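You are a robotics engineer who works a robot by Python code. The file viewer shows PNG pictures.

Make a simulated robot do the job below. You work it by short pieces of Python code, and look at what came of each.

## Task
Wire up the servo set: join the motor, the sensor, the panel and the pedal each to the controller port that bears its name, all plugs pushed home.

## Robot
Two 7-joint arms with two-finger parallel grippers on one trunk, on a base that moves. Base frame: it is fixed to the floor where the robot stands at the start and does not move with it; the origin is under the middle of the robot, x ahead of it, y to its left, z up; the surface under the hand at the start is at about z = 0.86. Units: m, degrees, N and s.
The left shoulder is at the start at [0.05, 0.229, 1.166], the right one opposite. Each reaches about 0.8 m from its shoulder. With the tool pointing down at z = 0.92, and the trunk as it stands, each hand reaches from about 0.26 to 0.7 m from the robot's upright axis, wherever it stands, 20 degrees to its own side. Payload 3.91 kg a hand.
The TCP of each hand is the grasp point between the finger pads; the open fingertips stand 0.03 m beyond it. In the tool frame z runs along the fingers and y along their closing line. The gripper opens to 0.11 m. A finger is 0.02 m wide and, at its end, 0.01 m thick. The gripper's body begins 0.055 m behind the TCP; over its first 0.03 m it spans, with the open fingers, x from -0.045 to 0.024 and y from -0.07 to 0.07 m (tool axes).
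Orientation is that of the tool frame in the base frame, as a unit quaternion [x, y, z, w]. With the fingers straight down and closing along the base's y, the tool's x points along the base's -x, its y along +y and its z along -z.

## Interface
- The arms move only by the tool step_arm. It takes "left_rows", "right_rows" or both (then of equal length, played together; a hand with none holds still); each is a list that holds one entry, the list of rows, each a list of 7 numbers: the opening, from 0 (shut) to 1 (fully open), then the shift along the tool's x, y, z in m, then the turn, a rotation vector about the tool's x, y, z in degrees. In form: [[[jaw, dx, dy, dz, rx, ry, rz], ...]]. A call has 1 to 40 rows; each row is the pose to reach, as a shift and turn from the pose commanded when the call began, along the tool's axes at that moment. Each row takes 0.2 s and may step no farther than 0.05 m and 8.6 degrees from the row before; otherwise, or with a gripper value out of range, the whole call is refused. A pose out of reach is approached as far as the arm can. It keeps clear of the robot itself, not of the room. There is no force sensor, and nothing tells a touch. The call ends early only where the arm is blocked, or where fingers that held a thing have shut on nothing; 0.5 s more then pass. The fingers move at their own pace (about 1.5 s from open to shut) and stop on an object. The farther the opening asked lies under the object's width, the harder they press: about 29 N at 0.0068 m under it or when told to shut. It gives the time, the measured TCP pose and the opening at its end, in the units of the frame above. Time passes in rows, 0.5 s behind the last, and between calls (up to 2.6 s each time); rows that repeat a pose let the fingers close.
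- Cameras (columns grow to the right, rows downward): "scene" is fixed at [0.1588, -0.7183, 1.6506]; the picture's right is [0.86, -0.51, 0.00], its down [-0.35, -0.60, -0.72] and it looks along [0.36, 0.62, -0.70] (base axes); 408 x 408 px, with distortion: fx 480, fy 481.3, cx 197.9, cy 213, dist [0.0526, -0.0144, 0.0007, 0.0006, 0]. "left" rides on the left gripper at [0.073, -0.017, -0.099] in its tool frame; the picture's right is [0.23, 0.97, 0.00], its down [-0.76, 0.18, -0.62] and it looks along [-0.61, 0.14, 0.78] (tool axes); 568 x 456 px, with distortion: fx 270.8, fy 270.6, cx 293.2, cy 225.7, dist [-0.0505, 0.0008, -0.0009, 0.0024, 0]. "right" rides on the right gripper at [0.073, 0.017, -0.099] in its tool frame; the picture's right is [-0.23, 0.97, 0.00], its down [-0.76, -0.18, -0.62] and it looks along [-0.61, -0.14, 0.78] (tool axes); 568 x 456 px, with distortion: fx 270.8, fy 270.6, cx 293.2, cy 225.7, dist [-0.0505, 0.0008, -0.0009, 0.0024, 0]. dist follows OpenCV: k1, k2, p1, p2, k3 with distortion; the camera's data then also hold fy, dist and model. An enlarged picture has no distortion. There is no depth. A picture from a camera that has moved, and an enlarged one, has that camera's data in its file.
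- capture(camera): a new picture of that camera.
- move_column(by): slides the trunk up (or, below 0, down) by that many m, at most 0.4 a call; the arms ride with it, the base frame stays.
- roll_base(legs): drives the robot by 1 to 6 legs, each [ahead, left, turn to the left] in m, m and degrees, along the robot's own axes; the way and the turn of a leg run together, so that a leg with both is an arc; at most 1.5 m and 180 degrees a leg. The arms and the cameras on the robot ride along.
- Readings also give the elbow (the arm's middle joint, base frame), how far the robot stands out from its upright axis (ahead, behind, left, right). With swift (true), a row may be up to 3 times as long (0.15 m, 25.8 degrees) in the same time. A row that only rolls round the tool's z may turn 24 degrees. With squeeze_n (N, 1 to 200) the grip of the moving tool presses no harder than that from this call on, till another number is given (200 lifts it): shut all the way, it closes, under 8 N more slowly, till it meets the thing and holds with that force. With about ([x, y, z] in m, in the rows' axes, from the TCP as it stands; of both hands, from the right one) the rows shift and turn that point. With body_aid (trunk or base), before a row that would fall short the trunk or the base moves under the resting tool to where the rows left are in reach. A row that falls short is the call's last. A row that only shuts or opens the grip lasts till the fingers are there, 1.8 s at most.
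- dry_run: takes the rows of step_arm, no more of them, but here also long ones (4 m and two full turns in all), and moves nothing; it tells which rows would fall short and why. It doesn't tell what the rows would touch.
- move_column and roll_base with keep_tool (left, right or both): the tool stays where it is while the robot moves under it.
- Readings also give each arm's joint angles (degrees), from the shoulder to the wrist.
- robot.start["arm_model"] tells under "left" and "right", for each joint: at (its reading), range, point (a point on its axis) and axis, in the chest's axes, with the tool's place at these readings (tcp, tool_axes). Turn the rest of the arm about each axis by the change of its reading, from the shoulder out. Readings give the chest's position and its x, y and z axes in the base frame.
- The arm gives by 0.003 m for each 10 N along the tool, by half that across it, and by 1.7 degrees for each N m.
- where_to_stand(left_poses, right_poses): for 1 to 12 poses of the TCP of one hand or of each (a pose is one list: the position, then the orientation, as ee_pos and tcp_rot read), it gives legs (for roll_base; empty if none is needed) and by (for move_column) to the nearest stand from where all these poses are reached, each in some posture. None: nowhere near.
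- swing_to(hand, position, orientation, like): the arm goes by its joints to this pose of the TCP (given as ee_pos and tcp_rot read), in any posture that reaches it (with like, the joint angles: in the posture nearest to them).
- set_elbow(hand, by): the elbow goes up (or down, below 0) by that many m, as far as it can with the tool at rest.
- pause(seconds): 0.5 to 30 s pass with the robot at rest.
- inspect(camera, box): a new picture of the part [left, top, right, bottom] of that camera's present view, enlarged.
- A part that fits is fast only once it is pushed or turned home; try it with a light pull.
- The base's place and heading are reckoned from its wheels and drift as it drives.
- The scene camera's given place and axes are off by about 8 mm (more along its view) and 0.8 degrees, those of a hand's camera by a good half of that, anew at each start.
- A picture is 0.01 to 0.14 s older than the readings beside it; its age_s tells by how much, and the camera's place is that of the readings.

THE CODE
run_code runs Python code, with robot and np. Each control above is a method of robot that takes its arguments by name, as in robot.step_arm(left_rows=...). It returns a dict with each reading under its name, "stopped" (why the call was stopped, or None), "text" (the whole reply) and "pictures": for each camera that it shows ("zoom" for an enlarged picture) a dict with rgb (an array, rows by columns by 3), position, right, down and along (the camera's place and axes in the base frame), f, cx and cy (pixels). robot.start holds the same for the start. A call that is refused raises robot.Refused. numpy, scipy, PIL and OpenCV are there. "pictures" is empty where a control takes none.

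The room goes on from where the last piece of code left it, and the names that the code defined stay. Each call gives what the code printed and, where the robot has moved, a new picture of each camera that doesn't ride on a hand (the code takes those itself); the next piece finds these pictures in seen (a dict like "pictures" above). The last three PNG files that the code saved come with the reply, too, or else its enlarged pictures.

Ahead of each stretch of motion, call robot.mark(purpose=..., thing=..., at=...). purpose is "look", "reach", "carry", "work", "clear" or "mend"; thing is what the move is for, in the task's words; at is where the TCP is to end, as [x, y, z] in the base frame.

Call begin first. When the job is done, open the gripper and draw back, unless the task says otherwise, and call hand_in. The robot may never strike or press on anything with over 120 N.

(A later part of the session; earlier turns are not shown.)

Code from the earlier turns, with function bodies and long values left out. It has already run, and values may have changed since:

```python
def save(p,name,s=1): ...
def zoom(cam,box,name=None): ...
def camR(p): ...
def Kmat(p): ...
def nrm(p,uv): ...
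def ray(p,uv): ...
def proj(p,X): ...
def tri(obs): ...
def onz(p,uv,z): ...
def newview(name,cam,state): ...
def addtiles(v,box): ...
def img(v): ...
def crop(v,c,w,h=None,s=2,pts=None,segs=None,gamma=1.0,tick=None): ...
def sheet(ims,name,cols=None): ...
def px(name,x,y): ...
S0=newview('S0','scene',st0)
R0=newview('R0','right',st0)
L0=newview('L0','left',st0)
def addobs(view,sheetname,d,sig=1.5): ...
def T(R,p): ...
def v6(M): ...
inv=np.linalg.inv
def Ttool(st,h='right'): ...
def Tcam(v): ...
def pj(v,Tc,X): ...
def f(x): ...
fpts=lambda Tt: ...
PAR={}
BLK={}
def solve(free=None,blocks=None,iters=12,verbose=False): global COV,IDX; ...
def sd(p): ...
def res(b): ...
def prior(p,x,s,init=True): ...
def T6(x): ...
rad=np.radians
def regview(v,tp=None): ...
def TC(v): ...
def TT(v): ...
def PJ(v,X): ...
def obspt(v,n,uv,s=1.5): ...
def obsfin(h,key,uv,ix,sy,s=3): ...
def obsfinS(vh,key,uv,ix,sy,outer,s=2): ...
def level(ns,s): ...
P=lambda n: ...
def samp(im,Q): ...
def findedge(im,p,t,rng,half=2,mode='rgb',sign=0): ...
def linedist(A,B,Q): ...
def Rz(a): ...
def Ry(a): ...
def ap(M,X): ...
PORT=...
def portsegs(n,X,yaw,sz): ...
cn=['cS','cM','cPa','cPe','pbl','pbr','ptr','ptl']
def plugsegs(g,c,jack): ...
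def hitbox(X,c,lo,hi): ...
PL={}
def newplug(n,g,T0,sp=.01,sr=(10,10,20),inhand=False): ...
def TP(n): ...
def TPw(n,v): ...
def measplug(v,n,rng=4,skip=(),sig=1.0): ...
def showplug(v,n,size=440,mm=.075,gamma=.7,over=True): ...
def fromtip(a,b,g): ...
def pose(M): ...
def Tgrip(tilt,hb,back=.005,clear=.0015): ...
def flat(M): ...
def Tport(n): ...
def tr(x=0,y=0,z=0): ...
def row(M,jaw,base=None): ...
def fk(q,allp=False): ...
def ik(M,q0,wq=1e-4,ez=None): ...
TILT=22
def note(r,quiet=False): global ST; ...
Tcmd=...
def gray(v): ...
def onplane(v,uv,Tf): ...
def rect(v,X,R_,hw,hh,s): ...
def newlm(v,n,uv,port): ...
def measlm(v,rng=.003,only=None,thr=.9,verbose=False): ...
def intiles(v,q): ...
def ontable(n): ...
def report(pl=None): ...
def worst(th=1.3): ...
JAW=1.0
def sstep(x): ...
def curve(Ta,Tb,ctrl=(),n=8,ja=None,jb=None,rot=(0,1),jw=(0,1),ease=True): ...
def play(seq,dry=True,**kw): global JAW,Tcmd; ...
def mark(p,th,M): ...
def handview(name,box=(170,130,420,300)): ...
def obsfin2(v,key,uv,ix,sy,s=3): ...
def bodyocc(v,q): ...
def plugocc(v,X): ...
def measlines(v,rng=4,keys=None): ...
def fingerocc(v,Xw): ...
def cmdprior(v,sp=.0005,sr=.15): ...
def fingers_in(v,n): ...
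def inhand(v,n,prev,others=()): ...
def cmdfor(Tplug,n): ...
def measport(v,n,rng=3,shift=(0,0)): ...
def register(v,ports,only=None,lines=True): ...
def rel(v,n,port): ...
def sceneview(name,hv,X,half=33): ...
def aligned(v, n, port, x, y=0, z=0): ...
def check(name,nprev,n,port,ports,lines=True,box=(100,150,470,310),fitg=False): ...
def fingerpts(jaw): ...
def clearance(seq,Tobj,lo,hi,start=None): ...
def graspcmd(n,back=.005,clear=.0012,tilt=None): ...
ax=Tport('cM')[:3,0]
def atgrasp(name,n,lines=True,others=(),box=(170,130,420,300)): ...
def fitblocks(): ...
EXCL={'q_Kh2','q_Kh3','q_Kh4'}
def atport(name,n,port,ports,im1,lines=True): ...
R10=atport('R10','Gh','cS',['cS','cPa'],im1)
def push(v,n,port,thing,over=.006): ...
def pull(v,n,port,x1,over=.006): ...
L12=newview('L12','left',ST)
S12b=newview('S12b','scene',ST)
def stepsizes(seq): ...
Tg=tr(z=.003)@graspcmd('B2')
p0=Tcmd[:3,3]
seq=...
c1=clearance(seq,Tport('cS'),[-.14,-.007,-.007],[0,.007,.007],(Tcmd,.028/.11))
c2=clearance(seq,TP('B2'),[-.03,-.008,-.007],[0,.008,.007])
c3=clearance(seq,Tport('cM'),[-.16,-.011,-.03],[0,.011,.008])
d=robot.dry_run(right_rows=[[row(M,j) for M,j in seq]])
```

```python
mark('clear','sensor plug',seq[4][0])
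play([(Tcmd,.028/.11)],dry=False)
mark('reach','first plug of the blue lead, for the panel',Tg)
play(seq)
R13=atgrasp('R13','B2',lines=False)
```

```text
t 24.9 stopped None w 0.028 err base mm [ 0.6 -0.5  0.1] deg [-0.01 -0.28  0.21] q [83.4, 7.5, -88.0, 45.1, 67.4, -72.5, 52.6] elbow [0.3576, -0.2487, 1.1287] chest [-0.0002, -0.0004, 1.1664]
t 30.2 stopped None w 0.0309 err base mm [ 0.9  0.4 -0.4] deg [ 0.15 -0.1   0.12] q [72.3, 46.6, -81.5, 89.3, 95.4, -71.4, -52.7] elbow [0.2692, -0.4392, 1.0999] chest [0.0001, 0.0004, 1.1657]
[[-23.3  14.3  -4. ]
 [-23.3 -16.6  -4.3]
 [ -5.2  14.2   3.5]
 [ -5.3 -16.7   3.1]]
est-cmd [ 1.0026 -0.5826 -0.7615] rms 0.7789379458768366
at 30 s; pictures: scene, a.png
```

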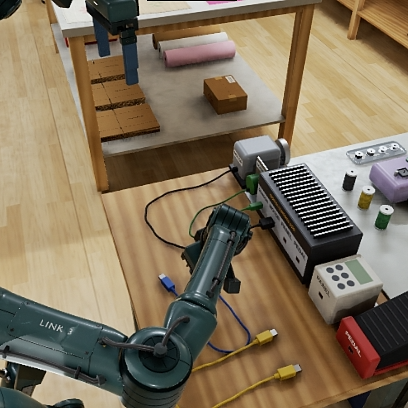

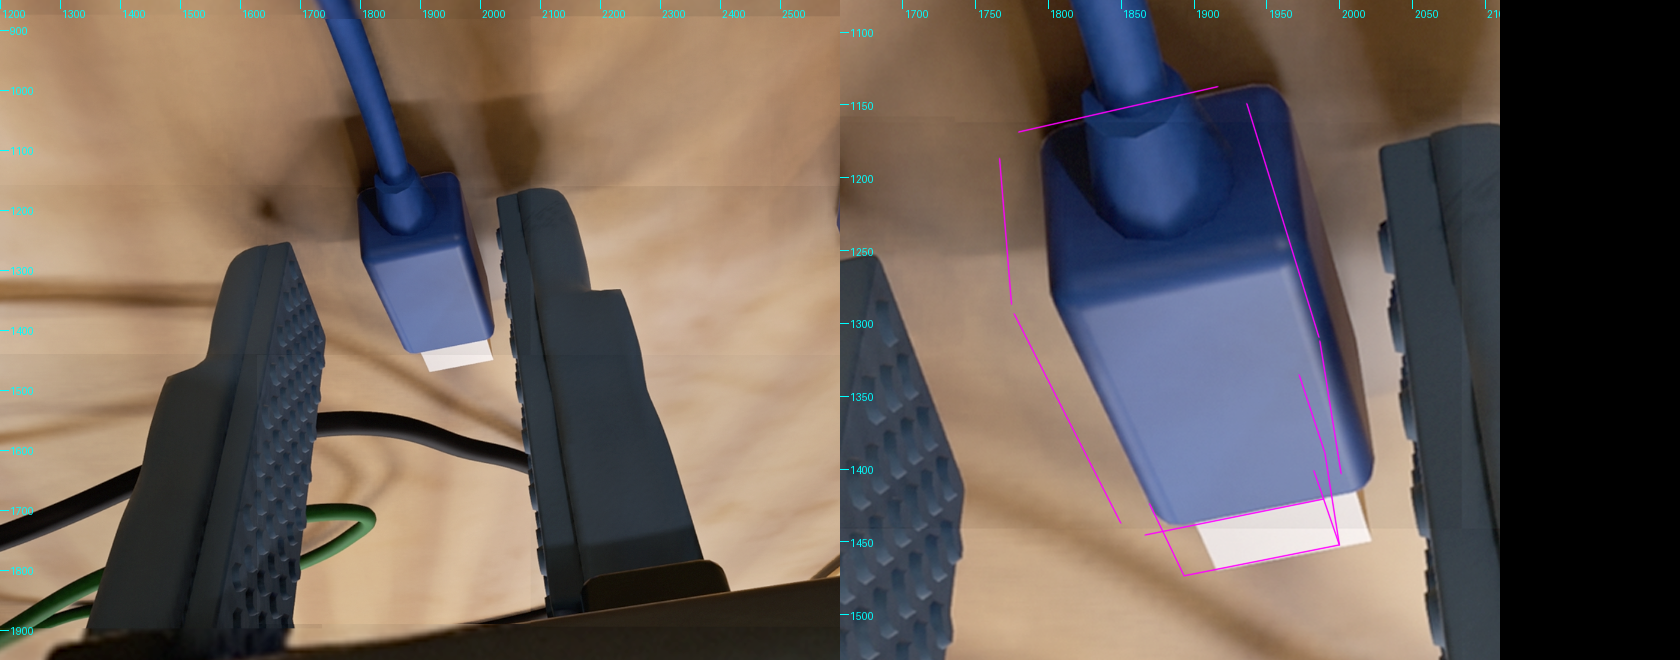

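```python
def atgrasp(name,n,lines=True,others=(),box=(170,130,420,300),v=None):
    if v is None: v=handview(name,box);cmdprior(v)
    for rng in (40,30,16,8,5):
        for o in (n,)+tuple(others): measplug(v,o,rng,sig=2 if rng<20 else 5,skip=('t','c') if rng>10 else ())
        if lines and rng<20: measlines(v,rng)
        solve(free=[v['pp'][1]],iters=6)
    print(fingers_in(v,n));print('est-cmd',(TT(v)[:3,3]-Tcmd[:3,3])*1000,'rms',res(f'plug:{name}:{n}').std())
    sheet([crop(v,(1900,1400),1400,1100,.6,gamma=.8),showplug(v,n,660)],'a.png');return v
addtiles(R13,(400,130,540,270))
atgrasp('R13','B2',lines=False,others=['B1'],v=R13)
for it in range(2):
    print(solve(blocks=fitblocks(),iters=4))
    for o in ('B1','B2'): measplug(R13,o,5,sig=2)
print(solve(blocks=fitblocks(),iters=4));report(['B1','B2']);worst();print('bias',PAR['bias']);print(fingers_in(R13,'B2'))
for p in PAR:
    if p[:2]=='t_': print(p,PAR[p])
L13=newview('L13','left',ST);addtiles(L13,[120,10,216,110]);regview(L13)
sheet([showplug(R13,'B2'),showplug(R13,'B1'),showplug(L13,'B2'),showplug(L13,'B1')],'a.png')
```

```text
[[-24.3  11.9  -3.5]
 [-24.3 -19.   -3.8]
 [ -6.3  11.9   4. ]
 [ -6.3 -19.    3.7]]
est-cmd [ 3.3346 -1.5146 -0.195 ] rms 0.7126192777864706
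478.62122792102
481.1786708201071
481.2710016782448
B1 [ 420.86 -152.28  868.93   95.66    0.27   -1.06]
B2 [ 495.98 -155.05  869.03   91.42    0.46    0.1 ]
m_right [ 1.95 -5.74 -4.99 -0.61  0.92  6.43]
m_left [  1.02  -1.45 -11.59  -0.49   3.42   2.18]
m_scene [ 6.21 -2.27 -0.26  8.39  2.15 -1.14]
fing [  8.61 -10.9   28.39  55.78  64.21   0.18]
sz_S [4.68 4.6 ]
sz_M [17.14  9.99]
sz_cPa [12.98  9.01]
sz_cPe [12.97  9.  ]
sz_dPa [13.07  9.01]
sz_dPe [13.27  8.59]
g_B [29.48 15.57 13.78  1.41 12.67 11.73  8.03  1.45  1.3 ]
g_Y [29.48 15.61 13.8   1.38 12.65 11.73  8.02  1.47  1.3 ]
g_K [29.54 21.74 14.68  1.58 13.31 15.75  8.34  1.38  1.33]
g_G [30.07 12.86 12.58  1.68 14.1   3.48  3.5   1.5   1.3 ]
ztab [862.21]
yaw_c [-11.5753] [0.0787]
yaw_a [-11.0314] [0.4589]
yaw_e [-14.2316] [0.5556]
cS [ 0.701  -0.1027  0.9069]
cM [ 0.6894 -0.1594  0.9069]
cPa [ 0.6777 -0.2162  0.9069]
cPe [ 0.6661 -0.2729  0.9069]
dPa [ 0.6475 -0.3638  0.9069]
dPe [ 0.6261 -0.4711  0.8895]
fin:left1 2 1.77
plug:L0:G 23 2.05
port:R0:dPe 16 1.45
plug:R5:Kh2 17 8.27
plug:R6:Kh3 18 8.14
plug:R7:Kh4 18 8.15
plug:R11:Gh2 9 5.96
plug:R12:Gh3 8 5.59
bias [ 0.0001  0.0001 -0.0004  0.0021 -0.0024  0.0028]
[[-24.8  12.1  -3.2]
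 [-24.9 -18.8  -3.2]
 [ -6.8  12.1   4.2]
 [ -6.8 -18.8   4.3]]
t_R0 [-0.0002 -0.0004  0.0001 -0.0016 -0.0009 -0.0002]
t_L0 [ 0.0001  0.0006 -0.0008 -0.     -0.     -0.0002]
t_R1 [ 0.0001 -0.      0.001   0.0007  0.0006  0.0008]
t_R2 [-0.0005  0.0008  0.0002 -0.0011 -0.001   0.0002]
t_R3 [-0.0003 -0.0005  0.0005 -0.0008  0.0003 -0.0001]
t_R4 [ 0.0001 -0.0001 -0.0003 -0.0002 -0.0001 -0.    ]
t_R5 [ 0.0002  0.0006 -0.0002  0.0002 -0.0003 -0.0006]
t_R6 [ 0.0004 -0.0004 -0.0002  0.0002  0.0001  0.0007]
t_R7 [-0.0004 -0.0001 -0.0009  0.0003  0.     -0.    ]
t_R8 [ 0.0002 -0.0008  0.0002  0.0005  0.0003 -0.0005]
t_R9 [ 0.0002 -0.0005  0.0003  0.0003 -0.0003 -0.0006]
t_R10 [ 0.0003 -0.0011 -0.0001  0.0015 -0.0008  0.0006]
t_R11 [ 0.0007 -0.0005 -0.0003 -0.0002  0.0002 -0.0002]
t_R12 [ 0.0002 -0.0004  0.0004 -0.0002  0.0014 -0.0001]
t_L12 [0. 0. 0. 0. 0. 0.]
t_R13 [-0.     -0.001  -0.0001  0.0007  0.0006 -0.0002]
at 30 s; pictures: a.png
```

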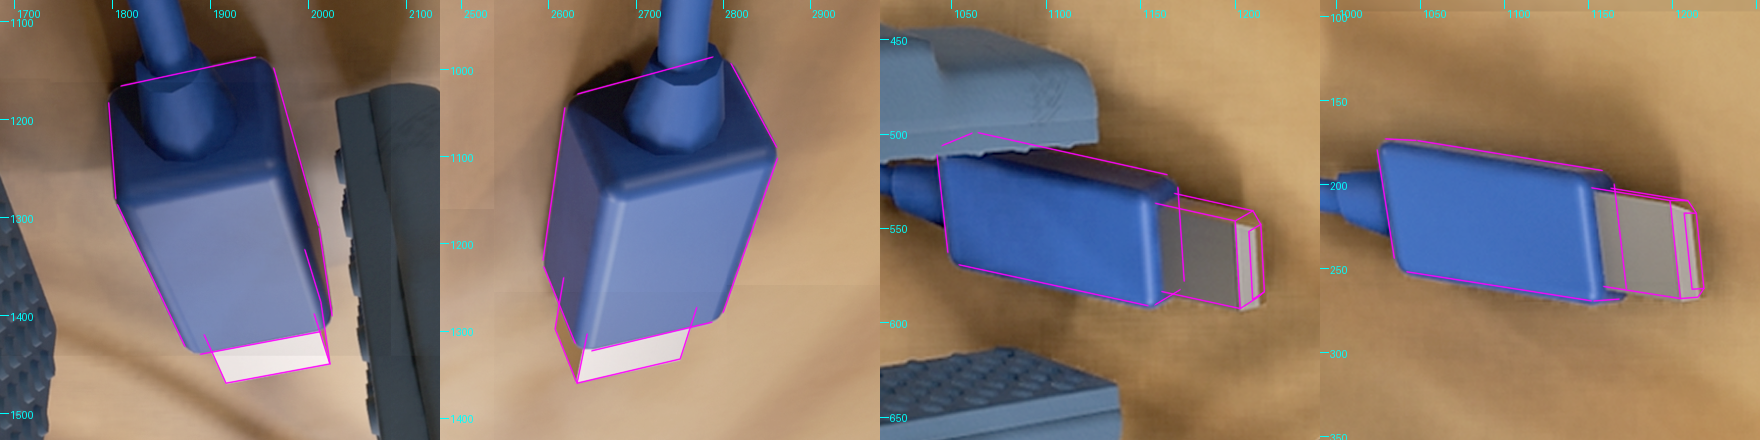

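```python
def closeon(v,n,name,nh,others=(),lines=True,back=.0055,clear=.0012,tilt=None):
    Tw=flat(TP(n))@Tgrip(tilt or TILT,PAR[PL[n]['g']][2],back,clear)
    Tg=Tw@inv(TT(v))@v['cmd'];d=v6(inv(Tcmd)@Tg);print('corr',d[:3]*1000,np.degrees(d[3:]))
    if np.linalg.norm(d[:3])>.0008: play([(Tg,JAW-.04),(Tg,0)],dry=False)
    else: play([(Tcmd,0)],dry=False)
    w=handview(name,(170,130,540,300) if others else (170,130,420,300));cmdprior(w)
    inhand(w,nh,n,others);return w
_measlines=measlines
def measlines(v,rng=4,keys=None):
    if abs(np.degrees(np.arctan2(-TT(v)[1,0],-TT(v)[0,0]))+11)>35 if v['cam']=='right' else False: return
    return _measlines(v,rng,keys)
R14=closeon(R13,'B2','R14','B2h',others=['B1'])
im1=showplug(R14,'B2h',500,gamma=.7)
assert abs(res('grab:B2h')).max()<4 and .013<ST['right_grip_width']<.017
Tpre=cmdfor(Tport('dPa')@tr(-.024),'B2h');p0=Tcmd[:3,3]
seq=curve(Tcmd,Tpre,[p0+[0,-.005,.05],p0+[.08,-.07,.07],Tpre[:3,3]-ax*.04+[0,0,.005]],n=22,rot=(.1,.95));print(stepsizes(seq))
print(np.array([ap(M@TP('B2h'),[.013,0,0]) for M,j in seq[::2]]).round(3))
mark('carry','first plug of the blue lead, to the panel',cmdfor(Tport('dPa'),'B2h'))
play(seq)
R15=atport('R15','B2h','dPa',['dPa','cPe'],im1)
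```

```text
corr [-0.2055  3.3242  2.9661] [-0.0514  0.037  -0.0577]
t 30.8 stopped None w 0.0151 err base mm [0.4 0.8 0.3] deg [-0.04  0.1   0.22] q [72.1, 46.7, -81.7, 90.0, 94.9, -71.4, -51.8] elbow [0.269, -0.4374, 1.1025] chest [0.0001, 0.0003, 1.1658]
in hand [ -15.65   -0.18   32.81 -179.62  -21.97  179.94] world [ 496.29 -154.96  869.03   90.98    0.29    0.25] [ 0.0291 -0.2865  0.1988]
[[-24.2   7.6  -5. ]
 [-24.1  -7.5  -5. ]
 [ -6.1   7.7   2.3]
 [ -6.   -7.4   2.3]]
(np.float64(0.0154), np.float64(8.18))
[[ 0.495 -0.142  0.869]
 [ 0.497 -0.144  0.879]
 [ 0.508 -0.153  0.894]
 [ 0.528 -0.17   0.907]
 [ 0.552 -0.196  0.916]
 [ 0.575 -0.23   0.92 ]
 [ 0.593 -0.267  0.92 ]
 [ 0.607 -0.303  0.917]
 [ 0.617 -0.334  0.913]
 [ 0.627 -0.355  0.909]
 [ 0.636 -0.361  0.907]]
t 35.5 stopped None w 0.0151 err base mm [-0.5 -0.8 -0.2] deg [ 0.26 -0.2  -0.  ] q [77.9, 52.0, -82.3, 79.6, 68.7, -69.9, 40.7] elbow [0.2541, -0.4627, 1.1261] chest [0.0002, 0.0004, 1.1659]
['c10']
R15 shoulder in port [-24.35   0.02  -0.12   0.12  -0.1   -0.12] tip [-11.67   0.04  -0.1 ]
at 36 s; pictures: scene, a.png, b.png
```

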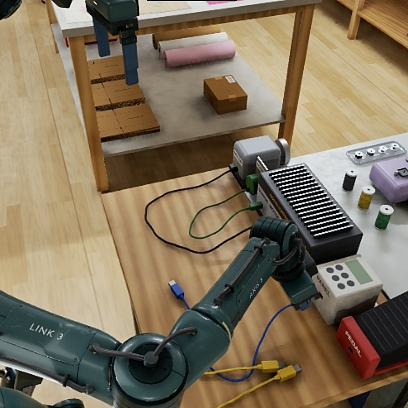

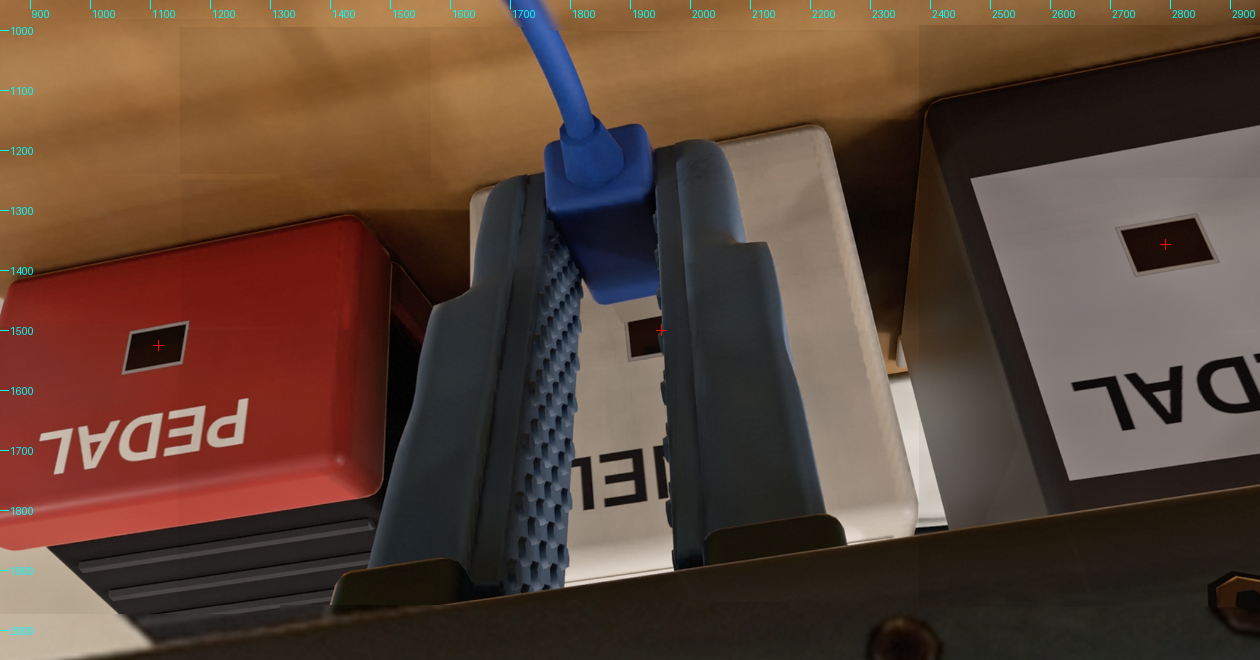

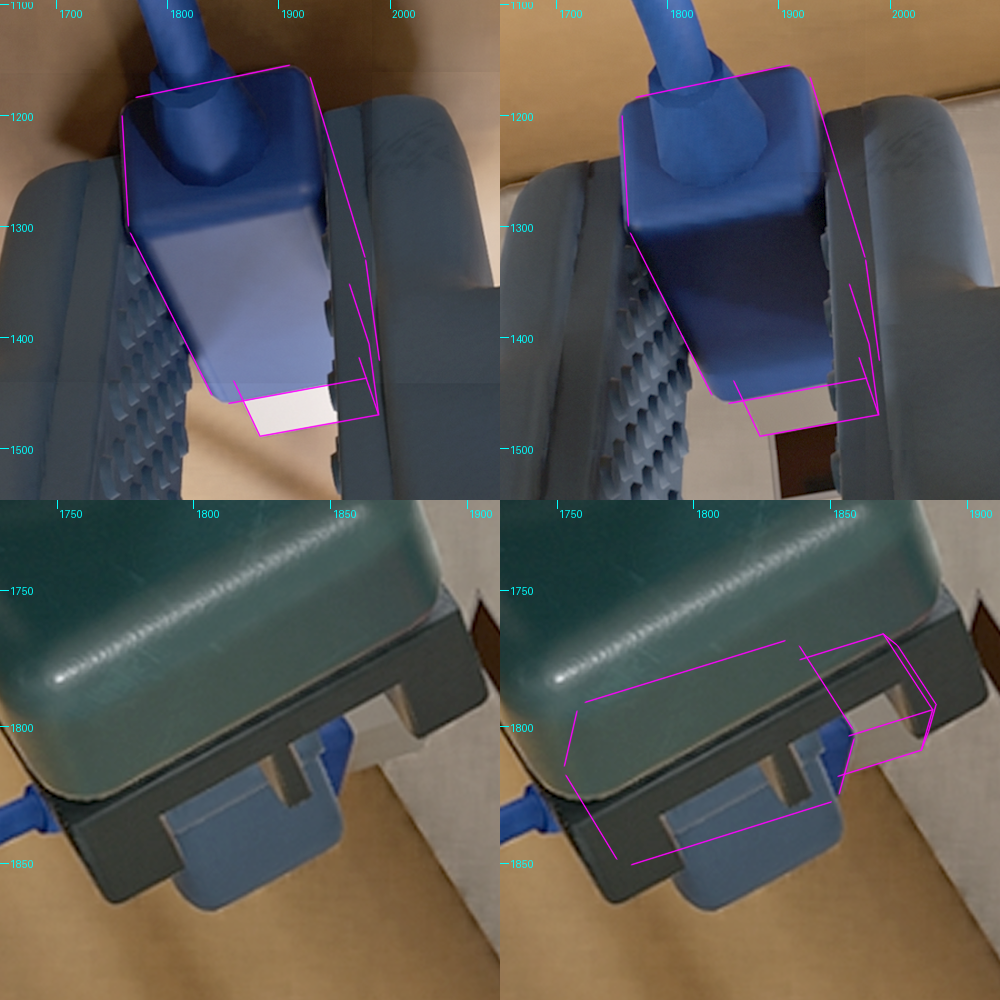

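```python
for i,q in enumerate([(215,427),(148,437),(75,448)]): newlm(R15,'e%d'%i,px('a.png',*q),'dPe')
for i,q in enumerate([(588,756),(558,757),(526,758)]): newlm(R0,'a%d'%i,np.array([1050,750])+np.array(q)/.7,'dPa')
for v in (S0,R0,L0): print(measlm(v,only=['dPa','dPe']))
measport(R15,'dPe',5);measplug(R15,'B2h',4,sig=2)
BLK['scr']=(['yaw_a','p_s0','p_s1','p_s2','p_s3','p_b0','p_b2','p_b3','p_b5'],lambda y,a,b,c,d,e,f,g,h:np.array([a-d,b-c,e-f,g-h])@Rz(y[0])[:,0]/.0002,False)
print(solve(blocks=fitblocks(),iters=4));report([ 'B2h']);M=rel(R15,'B2h','dPa')
assert np.abs(M[1:3,3]).max()<.0015
push(R15,'B2h','dPa','blue plug into the panel')
R16=check('R16','B2h','B2h2','dPa',['cPe','dPe']);EXCL.add('q_B2h2');print(ST['chest axes'])
sheet([crop(R16,(1900,1500),2100,1100,.6,gamma=.8,pts=PJ(R16,[P(n) for n in list(PORT)+['a0','a1','a2']]))],'b.png')
```

```text
['e0', 'e1', 'e2', 'a0', 'a1', 'a2']
['e0', 'e1', 'e2']
['e0', 'a0', 'a1', 'a2']
531.4284854195162
B2h [ -15.36   -0.16   32.91 -179.9   -22.01  179.95]
m_right [ 1.82 -6.02 -5.18 -0.73  1.19  6.37]
m_left [  1.09  -1.68 -11.8   -0.33   3.46   2.1 ]
m_scene [ 6.12 -1.89 -0.8   8.51  1.99 -1.25]
fing [  8.91 -10.6   28.47  55.8   64.35   0.17]
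sz_S [4.69 4.6 ]
sz_M [17.14  9.99]
sz_cPa [12.99  9.01]
sz_cPe [12.98  9.  ]
sz_dPa [12.98  9.01]
sz_dPe [13.26  8.92]
g_B [29.51 15.59 13.66  1.39 12.68 11.74  8.04  1.45  1.3 ]
g_Y [29.5  15.63 13.69  1.35 12.66 11.74  8.04  1.47  1.3 ]
g_K [29.55 21.75 14.67  1.57 13.32 15.76  8.34  1.38  1.33]
g_G [30.08 12.87 12.57  1.68 14.1   3.48  3.5   1.5   1.3 ]
ztab [862.07]
yaw_c [-11.564] [0.0682]
yaw_a [-11.6211] [0.2779]
yaw_e [-13.1964] [0.4447]
cS [ 0.7007 -0.1027  0.9067]
cM [ 0.6891 -0.1595  0.9067]
cPa [ 0.6775 -0.2163  0.9068]
cPe [ 0.6659 -0.273   0.9067]
dPa [ 0.6473 -0.364   0.9068]
dPe [ 0.6257 -0.4714  0.8895]
R15 shoulder in port [-24.21  -0.19  -0.25   1.01  -0.05  -0.17] tip [-11.53   0.03  -0.24]
t 37.7 stopped None w 0.0151 err base mm [-4.3  1.1  0.4] deg [0.03 0.84 0.16] q [78.5, 46.8, -81.3, 69.6, 70.4, -70.3, 36.3] elbow [0.2716, -0.4428, 1.1233] chest [-0.0024, 0.0007, 1.1657]
['e0', 'e1', 'e2']
slip [-0.59 -0.12  0.11  0.06  0.9   0.36]
R16 shoulder in port [ 0.27  0.18  0.08 -0.06  0.96  0.14] tip [12.95  0.17 -0.13]
R16 shoulder in port [-0.32  0.06  0.2   0.    1.86  0.5 ] tip [12.36  0.06 -0.21]
tool-cmd in port axes [-5.54  0.07  0.56]
[[1.0, -0.0001, 0.0016], [0.0001, 1.0, -0.0003], [-0.0016, 0.0003, 1.0]]
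at 38 s; pictures: scene, a.png, b.png
```

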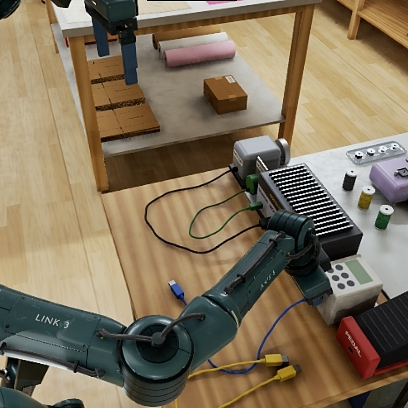

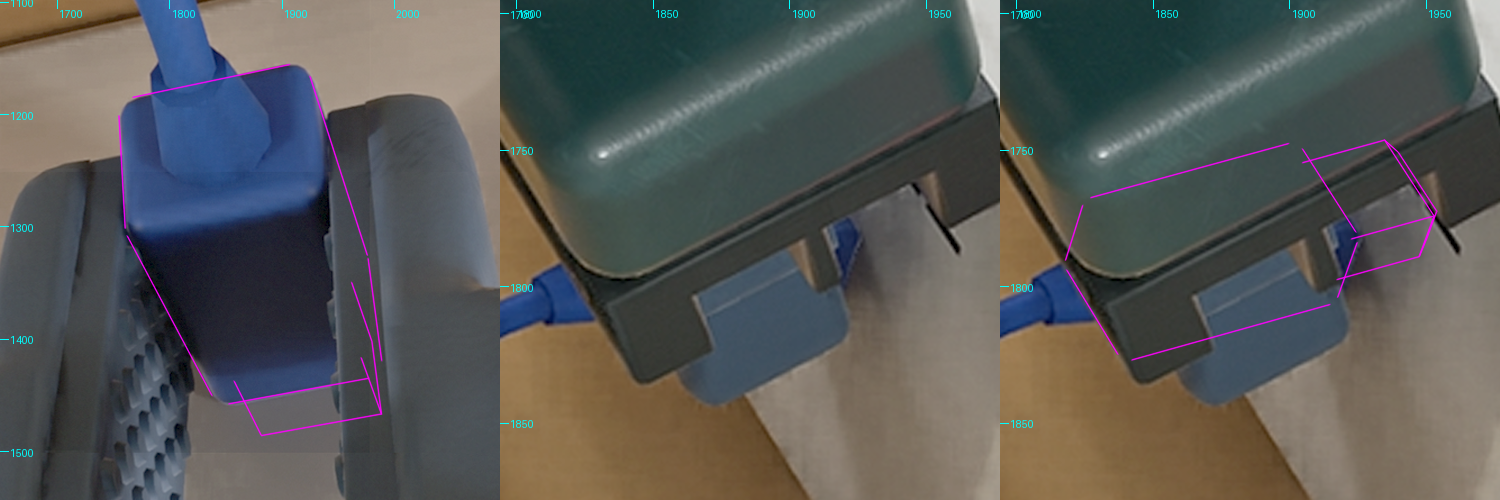

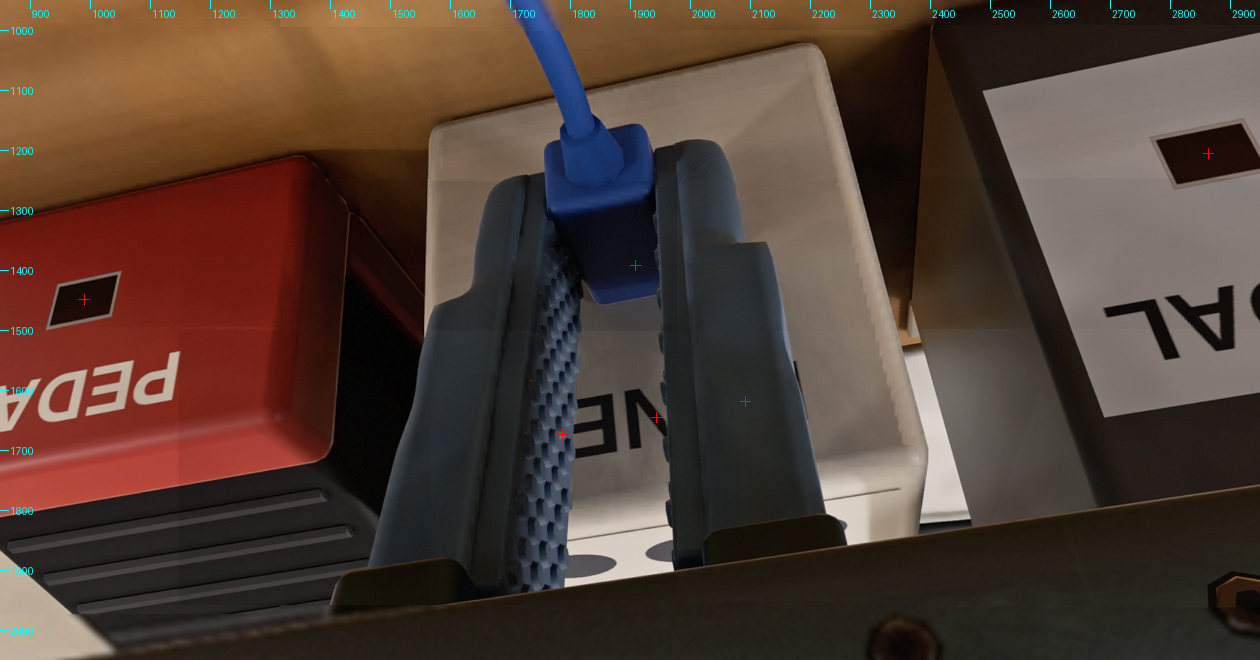

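```python
pull(R15,'B2h','dPa',-.0013)
R17=check('R17','B2h2','B2h3','dPa',['cPe','dPe']);EXCL.add('q_B2h3');print(ST['chest axes'])
L17=newview('L17','left',ST);addtiles(L17,[0,0,260,220]);regview(L17)
S17b=newview('S17b','scene',ST);regview(S17b);addtiles(S17b,[150,260,330,408])
sheet([crop(L17,(850,700),1700,1400,.7,pts=PJ(L17,[TP(n)[:3,3] for n in ('B1','B2','Y1')]+[P(n) for n in cn]))],'b.png')
sheet([crop(S17b,(1450,2000),1100,900,1)],'c.png')
```

```text
t 38.5 stopped None w 0.0151 err base mm [ 1.4 -0.  -0.1] deg [-0.12 -0.2  -0.04] q [78.2, 47.8, -81.2, 71.6, 69.4, -69.6, 37.6] elbow [0.2689, -0.4485, 1.1239] chest [0.0009, 0.0007, 1.166]
['e0', 'e1', 'e2']
slip [-0.13  0.02  0.07 -0.02  0.13  0.29]
R17 shoulder in port [-0.34  0.06  0.1   0.02  0.91  0.56] tip [12.34  0.06 -0.1 ]
R17 shoulder in port [-0.47  0.07  0.18  0.    1.04  0.85] tip [12.21  0.07 -0.05]
tool-cmd in port axes [ 1.32  0.03 -0.37]
[[1.0, 0.0003, -0.0004], [-0.0003, 1.0, 0.0003], [0.0004, -0.0003, 1.0]]
at 39 s; pictures: scene, a.png, b.png, c.png
```

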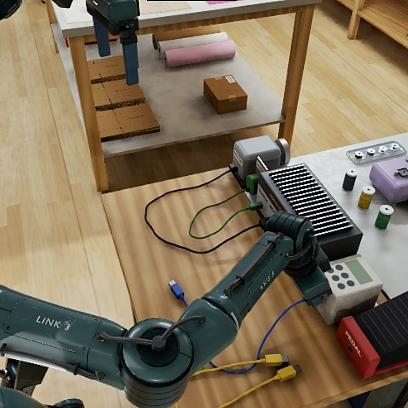

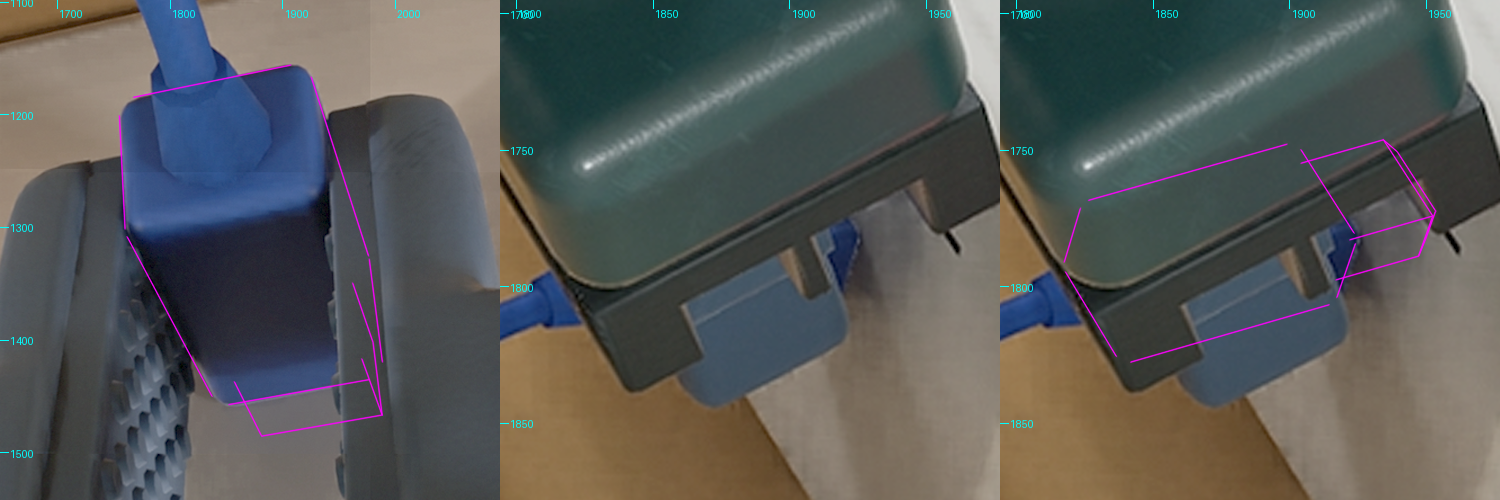

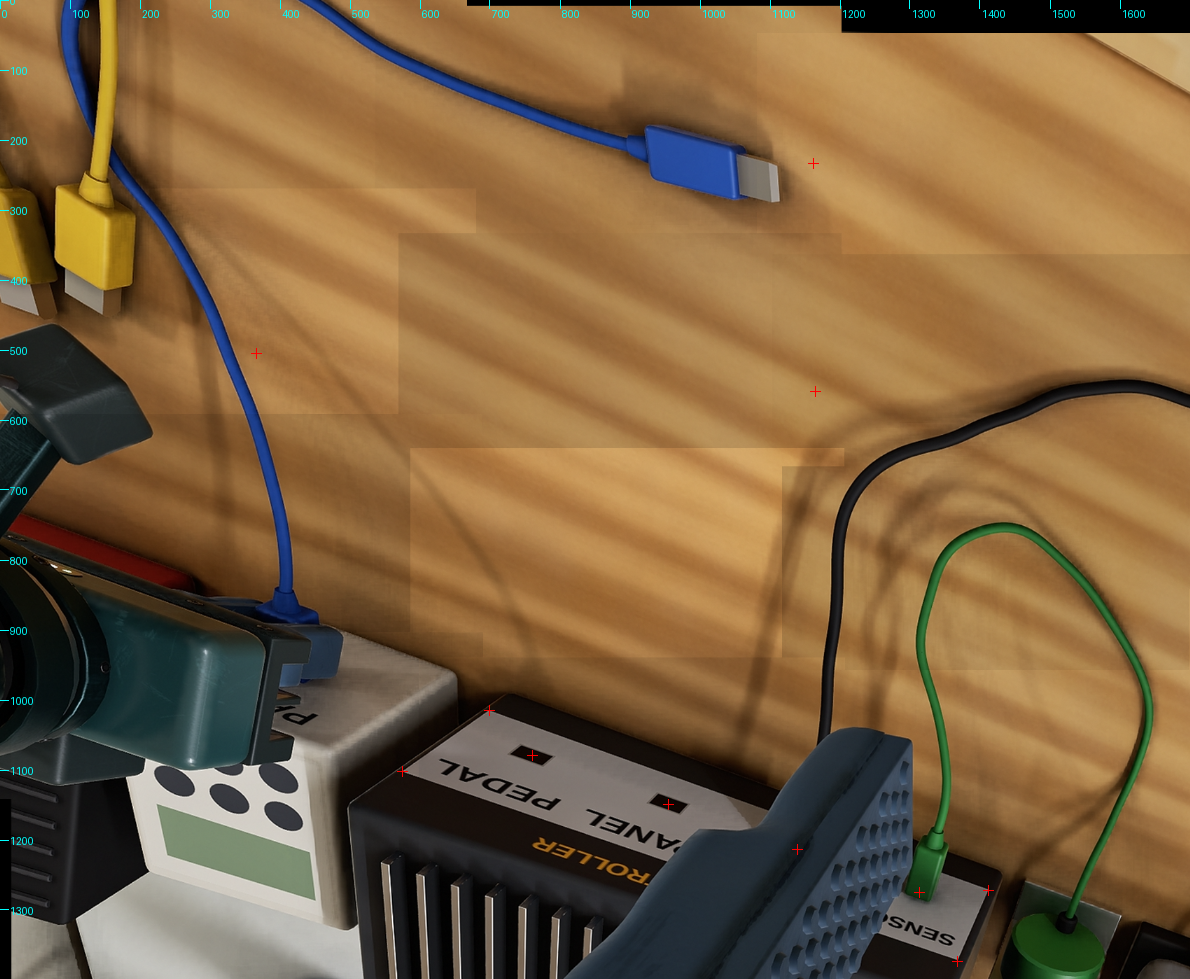

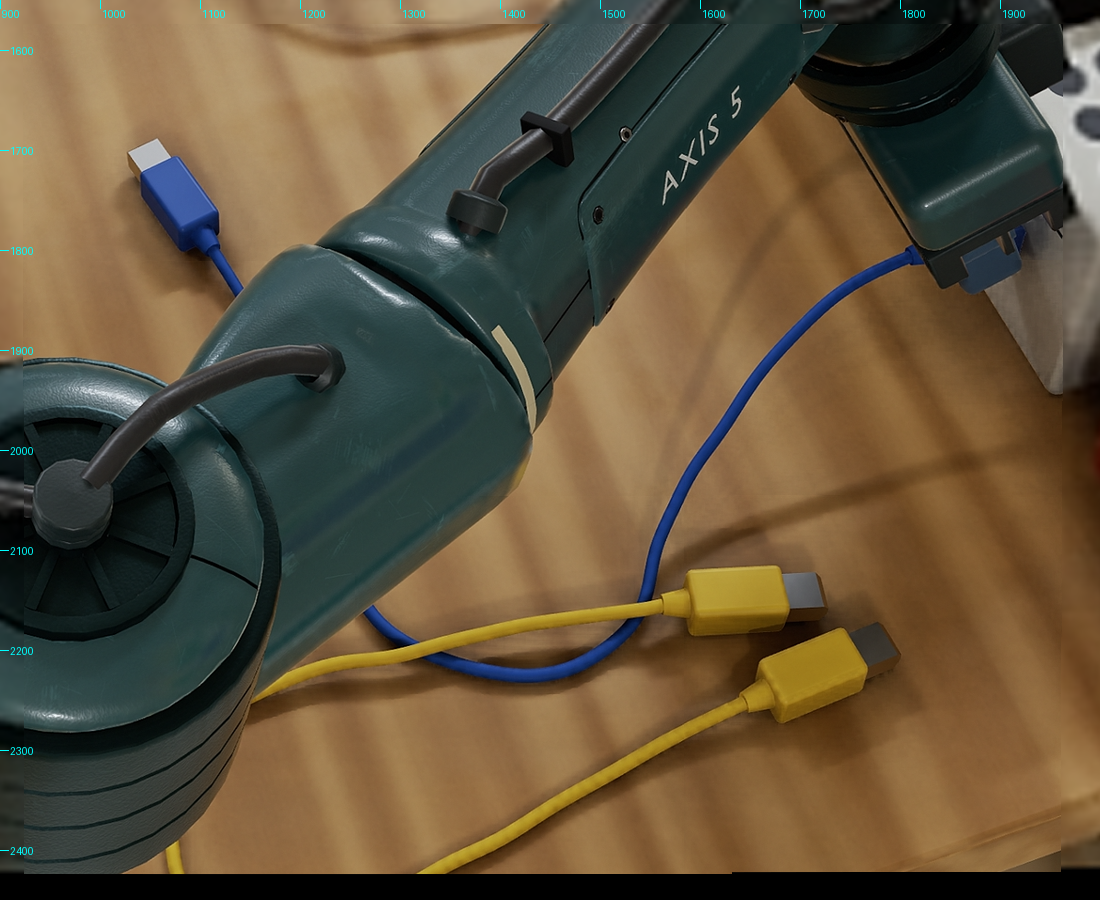

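```python
def onZ(v,uv,z):
    Tc=TC(v);d=Tc[:3,:3]@nrm(v,uv);return Tc[:3,3]+d*(z-Tc[2,3])/d[2]
def findplug(n,g,v,tipuv,bootuv,views):
    zt=PAR['ztab'][0];a=onZ(v,tipuv,zt+.011);b=onZ(v,bootuv,zt+.0075);R_=Rz(np.arctan2(*(a-b)[1::-1]))
    newplug(n,g,T(R_,a-R_@[.0113,0,.004]));ontable(n)
    for rng in (10,6,4,3):
        for w in views: measplug(w,n,rng)
        solve(free=['q_'+n],iters=4)
    print(n,pose(TP(n)),[res(f"plug:{w['name']}:{n}").std().round(2) for w in views])
register(L17,['cPa','cPe'],only=['cM'],lines=False)
findplug('B1n','B',S17b,px('c.png',142,146),px('c.png',214,252),[S17b,L17])
sheet([showplug(S17b,'B1n'),showplug(L17,'B1n')],'b.png')
Tg=tr(z=.001)@graspcmd('B1n',back=.0055);p0=Tcmd[:3,3]
seq=curve(Tcmd,Tg,[p0+[0,0,.05]-ax*.018,p0+[0,0,.06]-ax*.05,Tg[:3,3]+[0,-.01,.09],Tg[:3,3]+[0,-.005,.06]],n=24,ja=.031/.11,rot=(.08,.92))
c1=clearance(seq,Tport('dPa'),[-.12,-.008,-.007],[0,.008,.007],(Tcmd,.031/.11));c2=clearance(seq,TP('B1n'),[-.03,-.008,-.007],[0,.008,.007]);print(c1,c2,stepsizes(seq))
assert min(c1)>3 and min(c2)>3 and stepsizes(seq)[1]<8.6 and res('plug:S17b:B1n').std()<1.5
d=robot.dry_run(right_rows=[[row(M,j) for M,j in seq]]);print(d['text'])
assert 'every row' in d['text']
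mark('clear','blue plug in the panel',seq[4][0])
play([(Tcmd,.031/.11)],dry=False)
mark('reach','second plug of the blue lead, for the PANEL port',Tg)
play(seq)
R18=atgrasp('R18','B1n',lines=False)
```

```text
B1n [ 430.12 -177.49  868.63   90.93    0.53   -4.65] [np.float64(0.82), np.float64(0.65)]
[7.2, 7.2, 7.1, 7.4, 12.4, 19.1, 25.3, 29.9, 32.8, 34.4, 36.4, 40.7, 50.0, 63.8, 79.6, 96.0, 110.7, 122.5, 131.9, 138.4, 142.1, 144.1, 145.3, 146.0] [225.3, 224.7, 223.0, 219.5, 213.2, 202.7, 188.8, 173.0, 156.0, 138.5, 121.2, 104.5, 89.0, 75.3, 63.8, 54.5, 45.1, 34.4, 23.0, 12.9, 7.1, 6.9, 7.0, 7.0] (np.float64(0.0194), np.float64(7.61))
every row is in reach
t 39.1 stopped None w 0.0309 err base mm [-0.8  2.1 -1.3] deg [-0.08 -0.33  0.2 ] q [78.1, 48.0, -81.2, 72.2, 69.2, -69.5, 38.0] elbow [0.2704, -0.4423, 1.1244] chest [-0.0005, 0.0003, 1.166]
t 44.3 stopped None w 0.0309 err base mm [ 0.8  0.3 -0.8] deg [ 0.13 -0.12  0.17] q [69.1, 58.4, -81.6, 106.6, 92.7, -68.4, -46.7] elbow [0.216, -0.4821, 1.1035] chest [-0.0005, 0.0004, 1.1661]
[[-24.   15.5  -3.6]
 [-24.  -15.3  -6.1]
 [ -6.   14.9   3.9]
 [ -6.  -15.9   1.4]]
est-cmd [ 0.2433 -0.6904  0.4455] rms 1.1391539777526516
at 44 s; pictures: scene, b.png, a.png
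```

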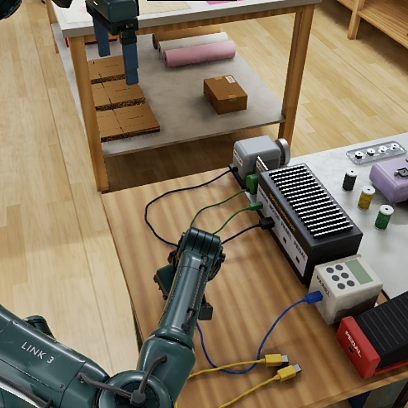

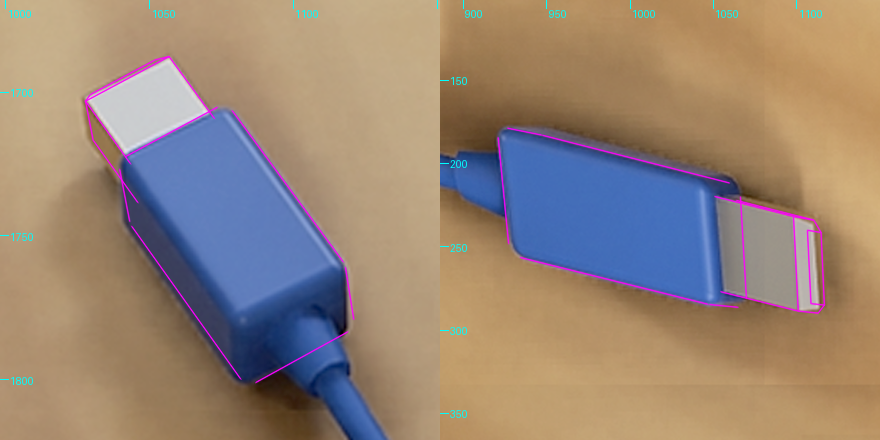

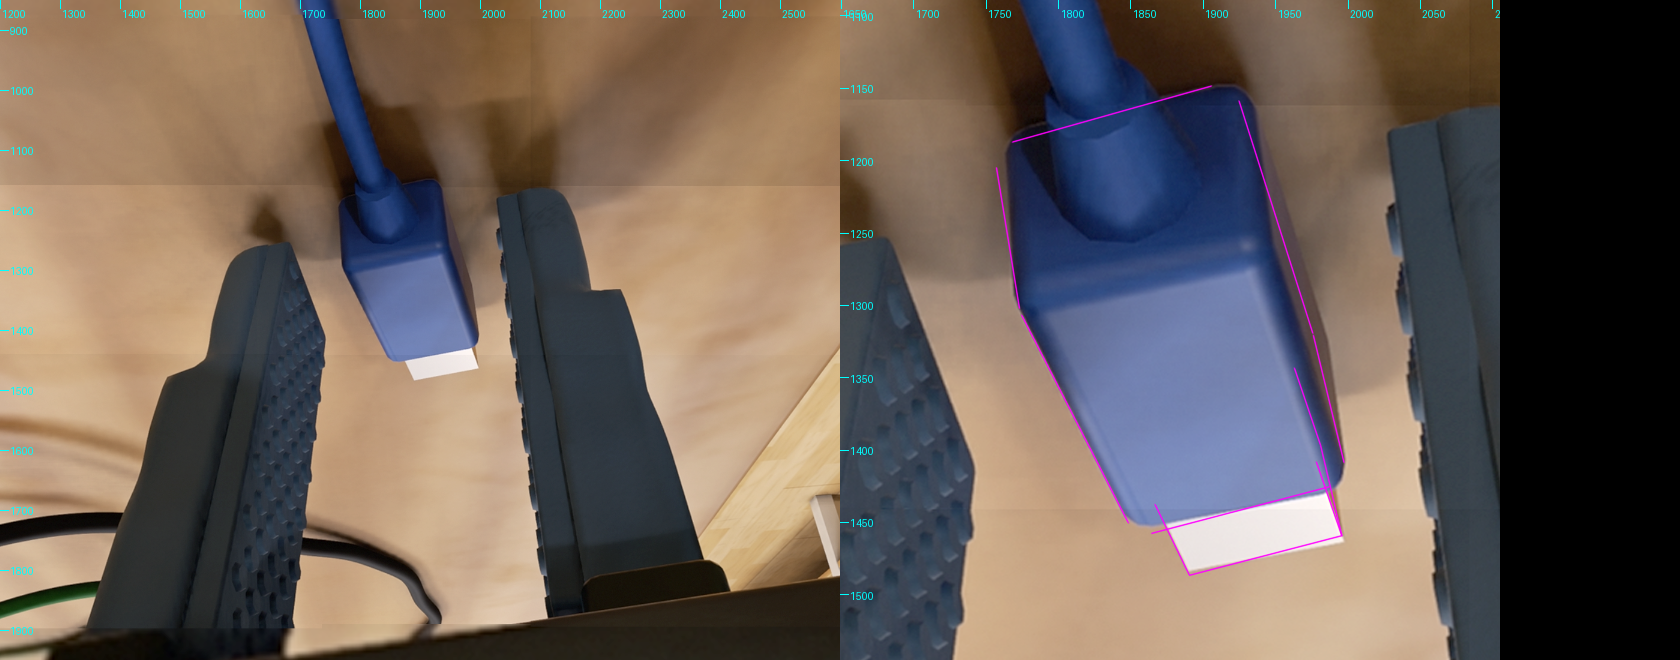

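```python
def ontable(n): BLK['tab:'+n]=(['q_'+n,PL[n]['g'],'ztab'],lambda q,g,z:(lambda M:np.array([(ap(M,[-.015,0,-g[2]/2])[2]-z[0])/.0003,M[2,0]/rad(.6),M[2,1]/rad(.6)]))(PL[n]['T0']@T6(q)),False)
ontable('B1n')
for rng in (8,5,4):
    solve(free=['q_B1n','t_R18'],iters=4);measplug(R18,'B1n',rng,sig=2)
    for w in (S17b,L17): measplug(w,'B1n',3)
solve(free=['q_B1n','t_R18'],iters=4);print(pose(TP('B1n')),fingers_in(R18,'B1n'))
R19=closeon(R18,'B1n','R19','B1h')
im1=showplug(R19,'B1h',500,gamma=.7)
assert abs(res('grab:B1h')).max()<4 and .013<ST['right_grip_width']<.017
Tpre=cmdfor(Tport('cPa')@tr(-.022),'B1h');p0=Tcmd[:3,3]
seq=curve(Tcmd,Tpre,[p0+[0,.01,.045],p0+[.07,.0,.06],Tpre[:3,3]-ax*.06+[0,0,.005]],n=22,rot=(.05,.88));print(stepsizes(seq))
print(np.array([ap(M@TP('B1h'),[.013,0,0]) for M,j in seq[::2]]).round(3))
c3=clearance([(M,.14) for M,j in seq],Tport('cM'),[-.16,-.011,-.03],[0,.011,.008]);print(c3);assert min(c3)>10
mark('carry','second plug of the blue lead, to the PANEL port',cmdfor(Tport('cPa'),'B1h'))
play(seq)
R20=atport('R20','B1h','cPa',['cPa','cPe'],im1)
```

```text
[ 429.79 -177.39  868.73   90.76    0.18    0.12] [[-23.4  14.7  -5.1]
 [-23.3 -16.2  -5. ]
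 [ -5.3  14.8   2.3]
 [ -5.3 -16.1   2.4]]
corr [0.4253 0.7505 0.5688] [0.0466 0.0225 0.1175]
t 44.9 stopped None w 0.015 err base mm [-0.9  0.5 -0.7] deg [ 0.09 -0.15  0.06] q [69.1, 58.5, -81.6, 106.8, 92.6, -68.3, -46.5] elbow [0.216, -0.4821, 1.1035] chest [-0.0005, 0.0004, 1.1661]
in hand [ -14.02   -0.21   32.22 -179.76  -22.12  179.79] world [ 429.45 -177.68  868.71   90.61    0.12   -0.08] [-0.5422 -0.1159 -0.7164]
[[-22.7   7.6  -5.1]
 [-22.6  -7.4  -5.2]
 [ -4.6   7.7   2.2]
 [ -4.5  -7.3   2.2]]
(np.float64(0.0153), np.float64(8.38))
[[ 0.429 -0.165  0.869]
 [ 0.433 -0.163  0.879]
 [ 0.449 -0.162  0.894]
 [ 0.478 -0.164  0.906]
 [ 0.514 -0.17   0.913]
 [ 0.552 -0.178  0.916]
 [ 0.587 -0.189  0.915]
 [ 0.616 -0.199  0.912]
 [ 0.64  -0.207  0.909]
 [ 0.658 -0.212  0.907]
 [ 0.668 -0.214  0.906]]
[94.2, 93.3, 91.2, 87.1, 80.9, 73.2, 65.6, 59.9, 52.1, 40.6, 34.9, 32.6, 30.9, 29.8, 29.2, 29.0, 29.0, 29.1, 29.2, 29.0, 29.0, 29.0]
t 49.6 stopped None w 0.015 err base mm [ 0.2 -0.3  0.4] deg [-0.07 -0.   -0.3 ] q [78.7, 31.3, -82.0, 72.3, 62.7, -75.5, 53.7] elbow [0.319, -0.3731, 1.1167] chest [-0.0005, 0.0004, 1.1663]
['c3', 'c4', 'c5', 'a0', 'a1']
R20 shoulder in port [-22.55  -0.01  -0.16   0.35   0.09  -0.06] tip [-9.87  0.07 -0.18]
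at 50 s; pictures: scene, a.png, b.png
```

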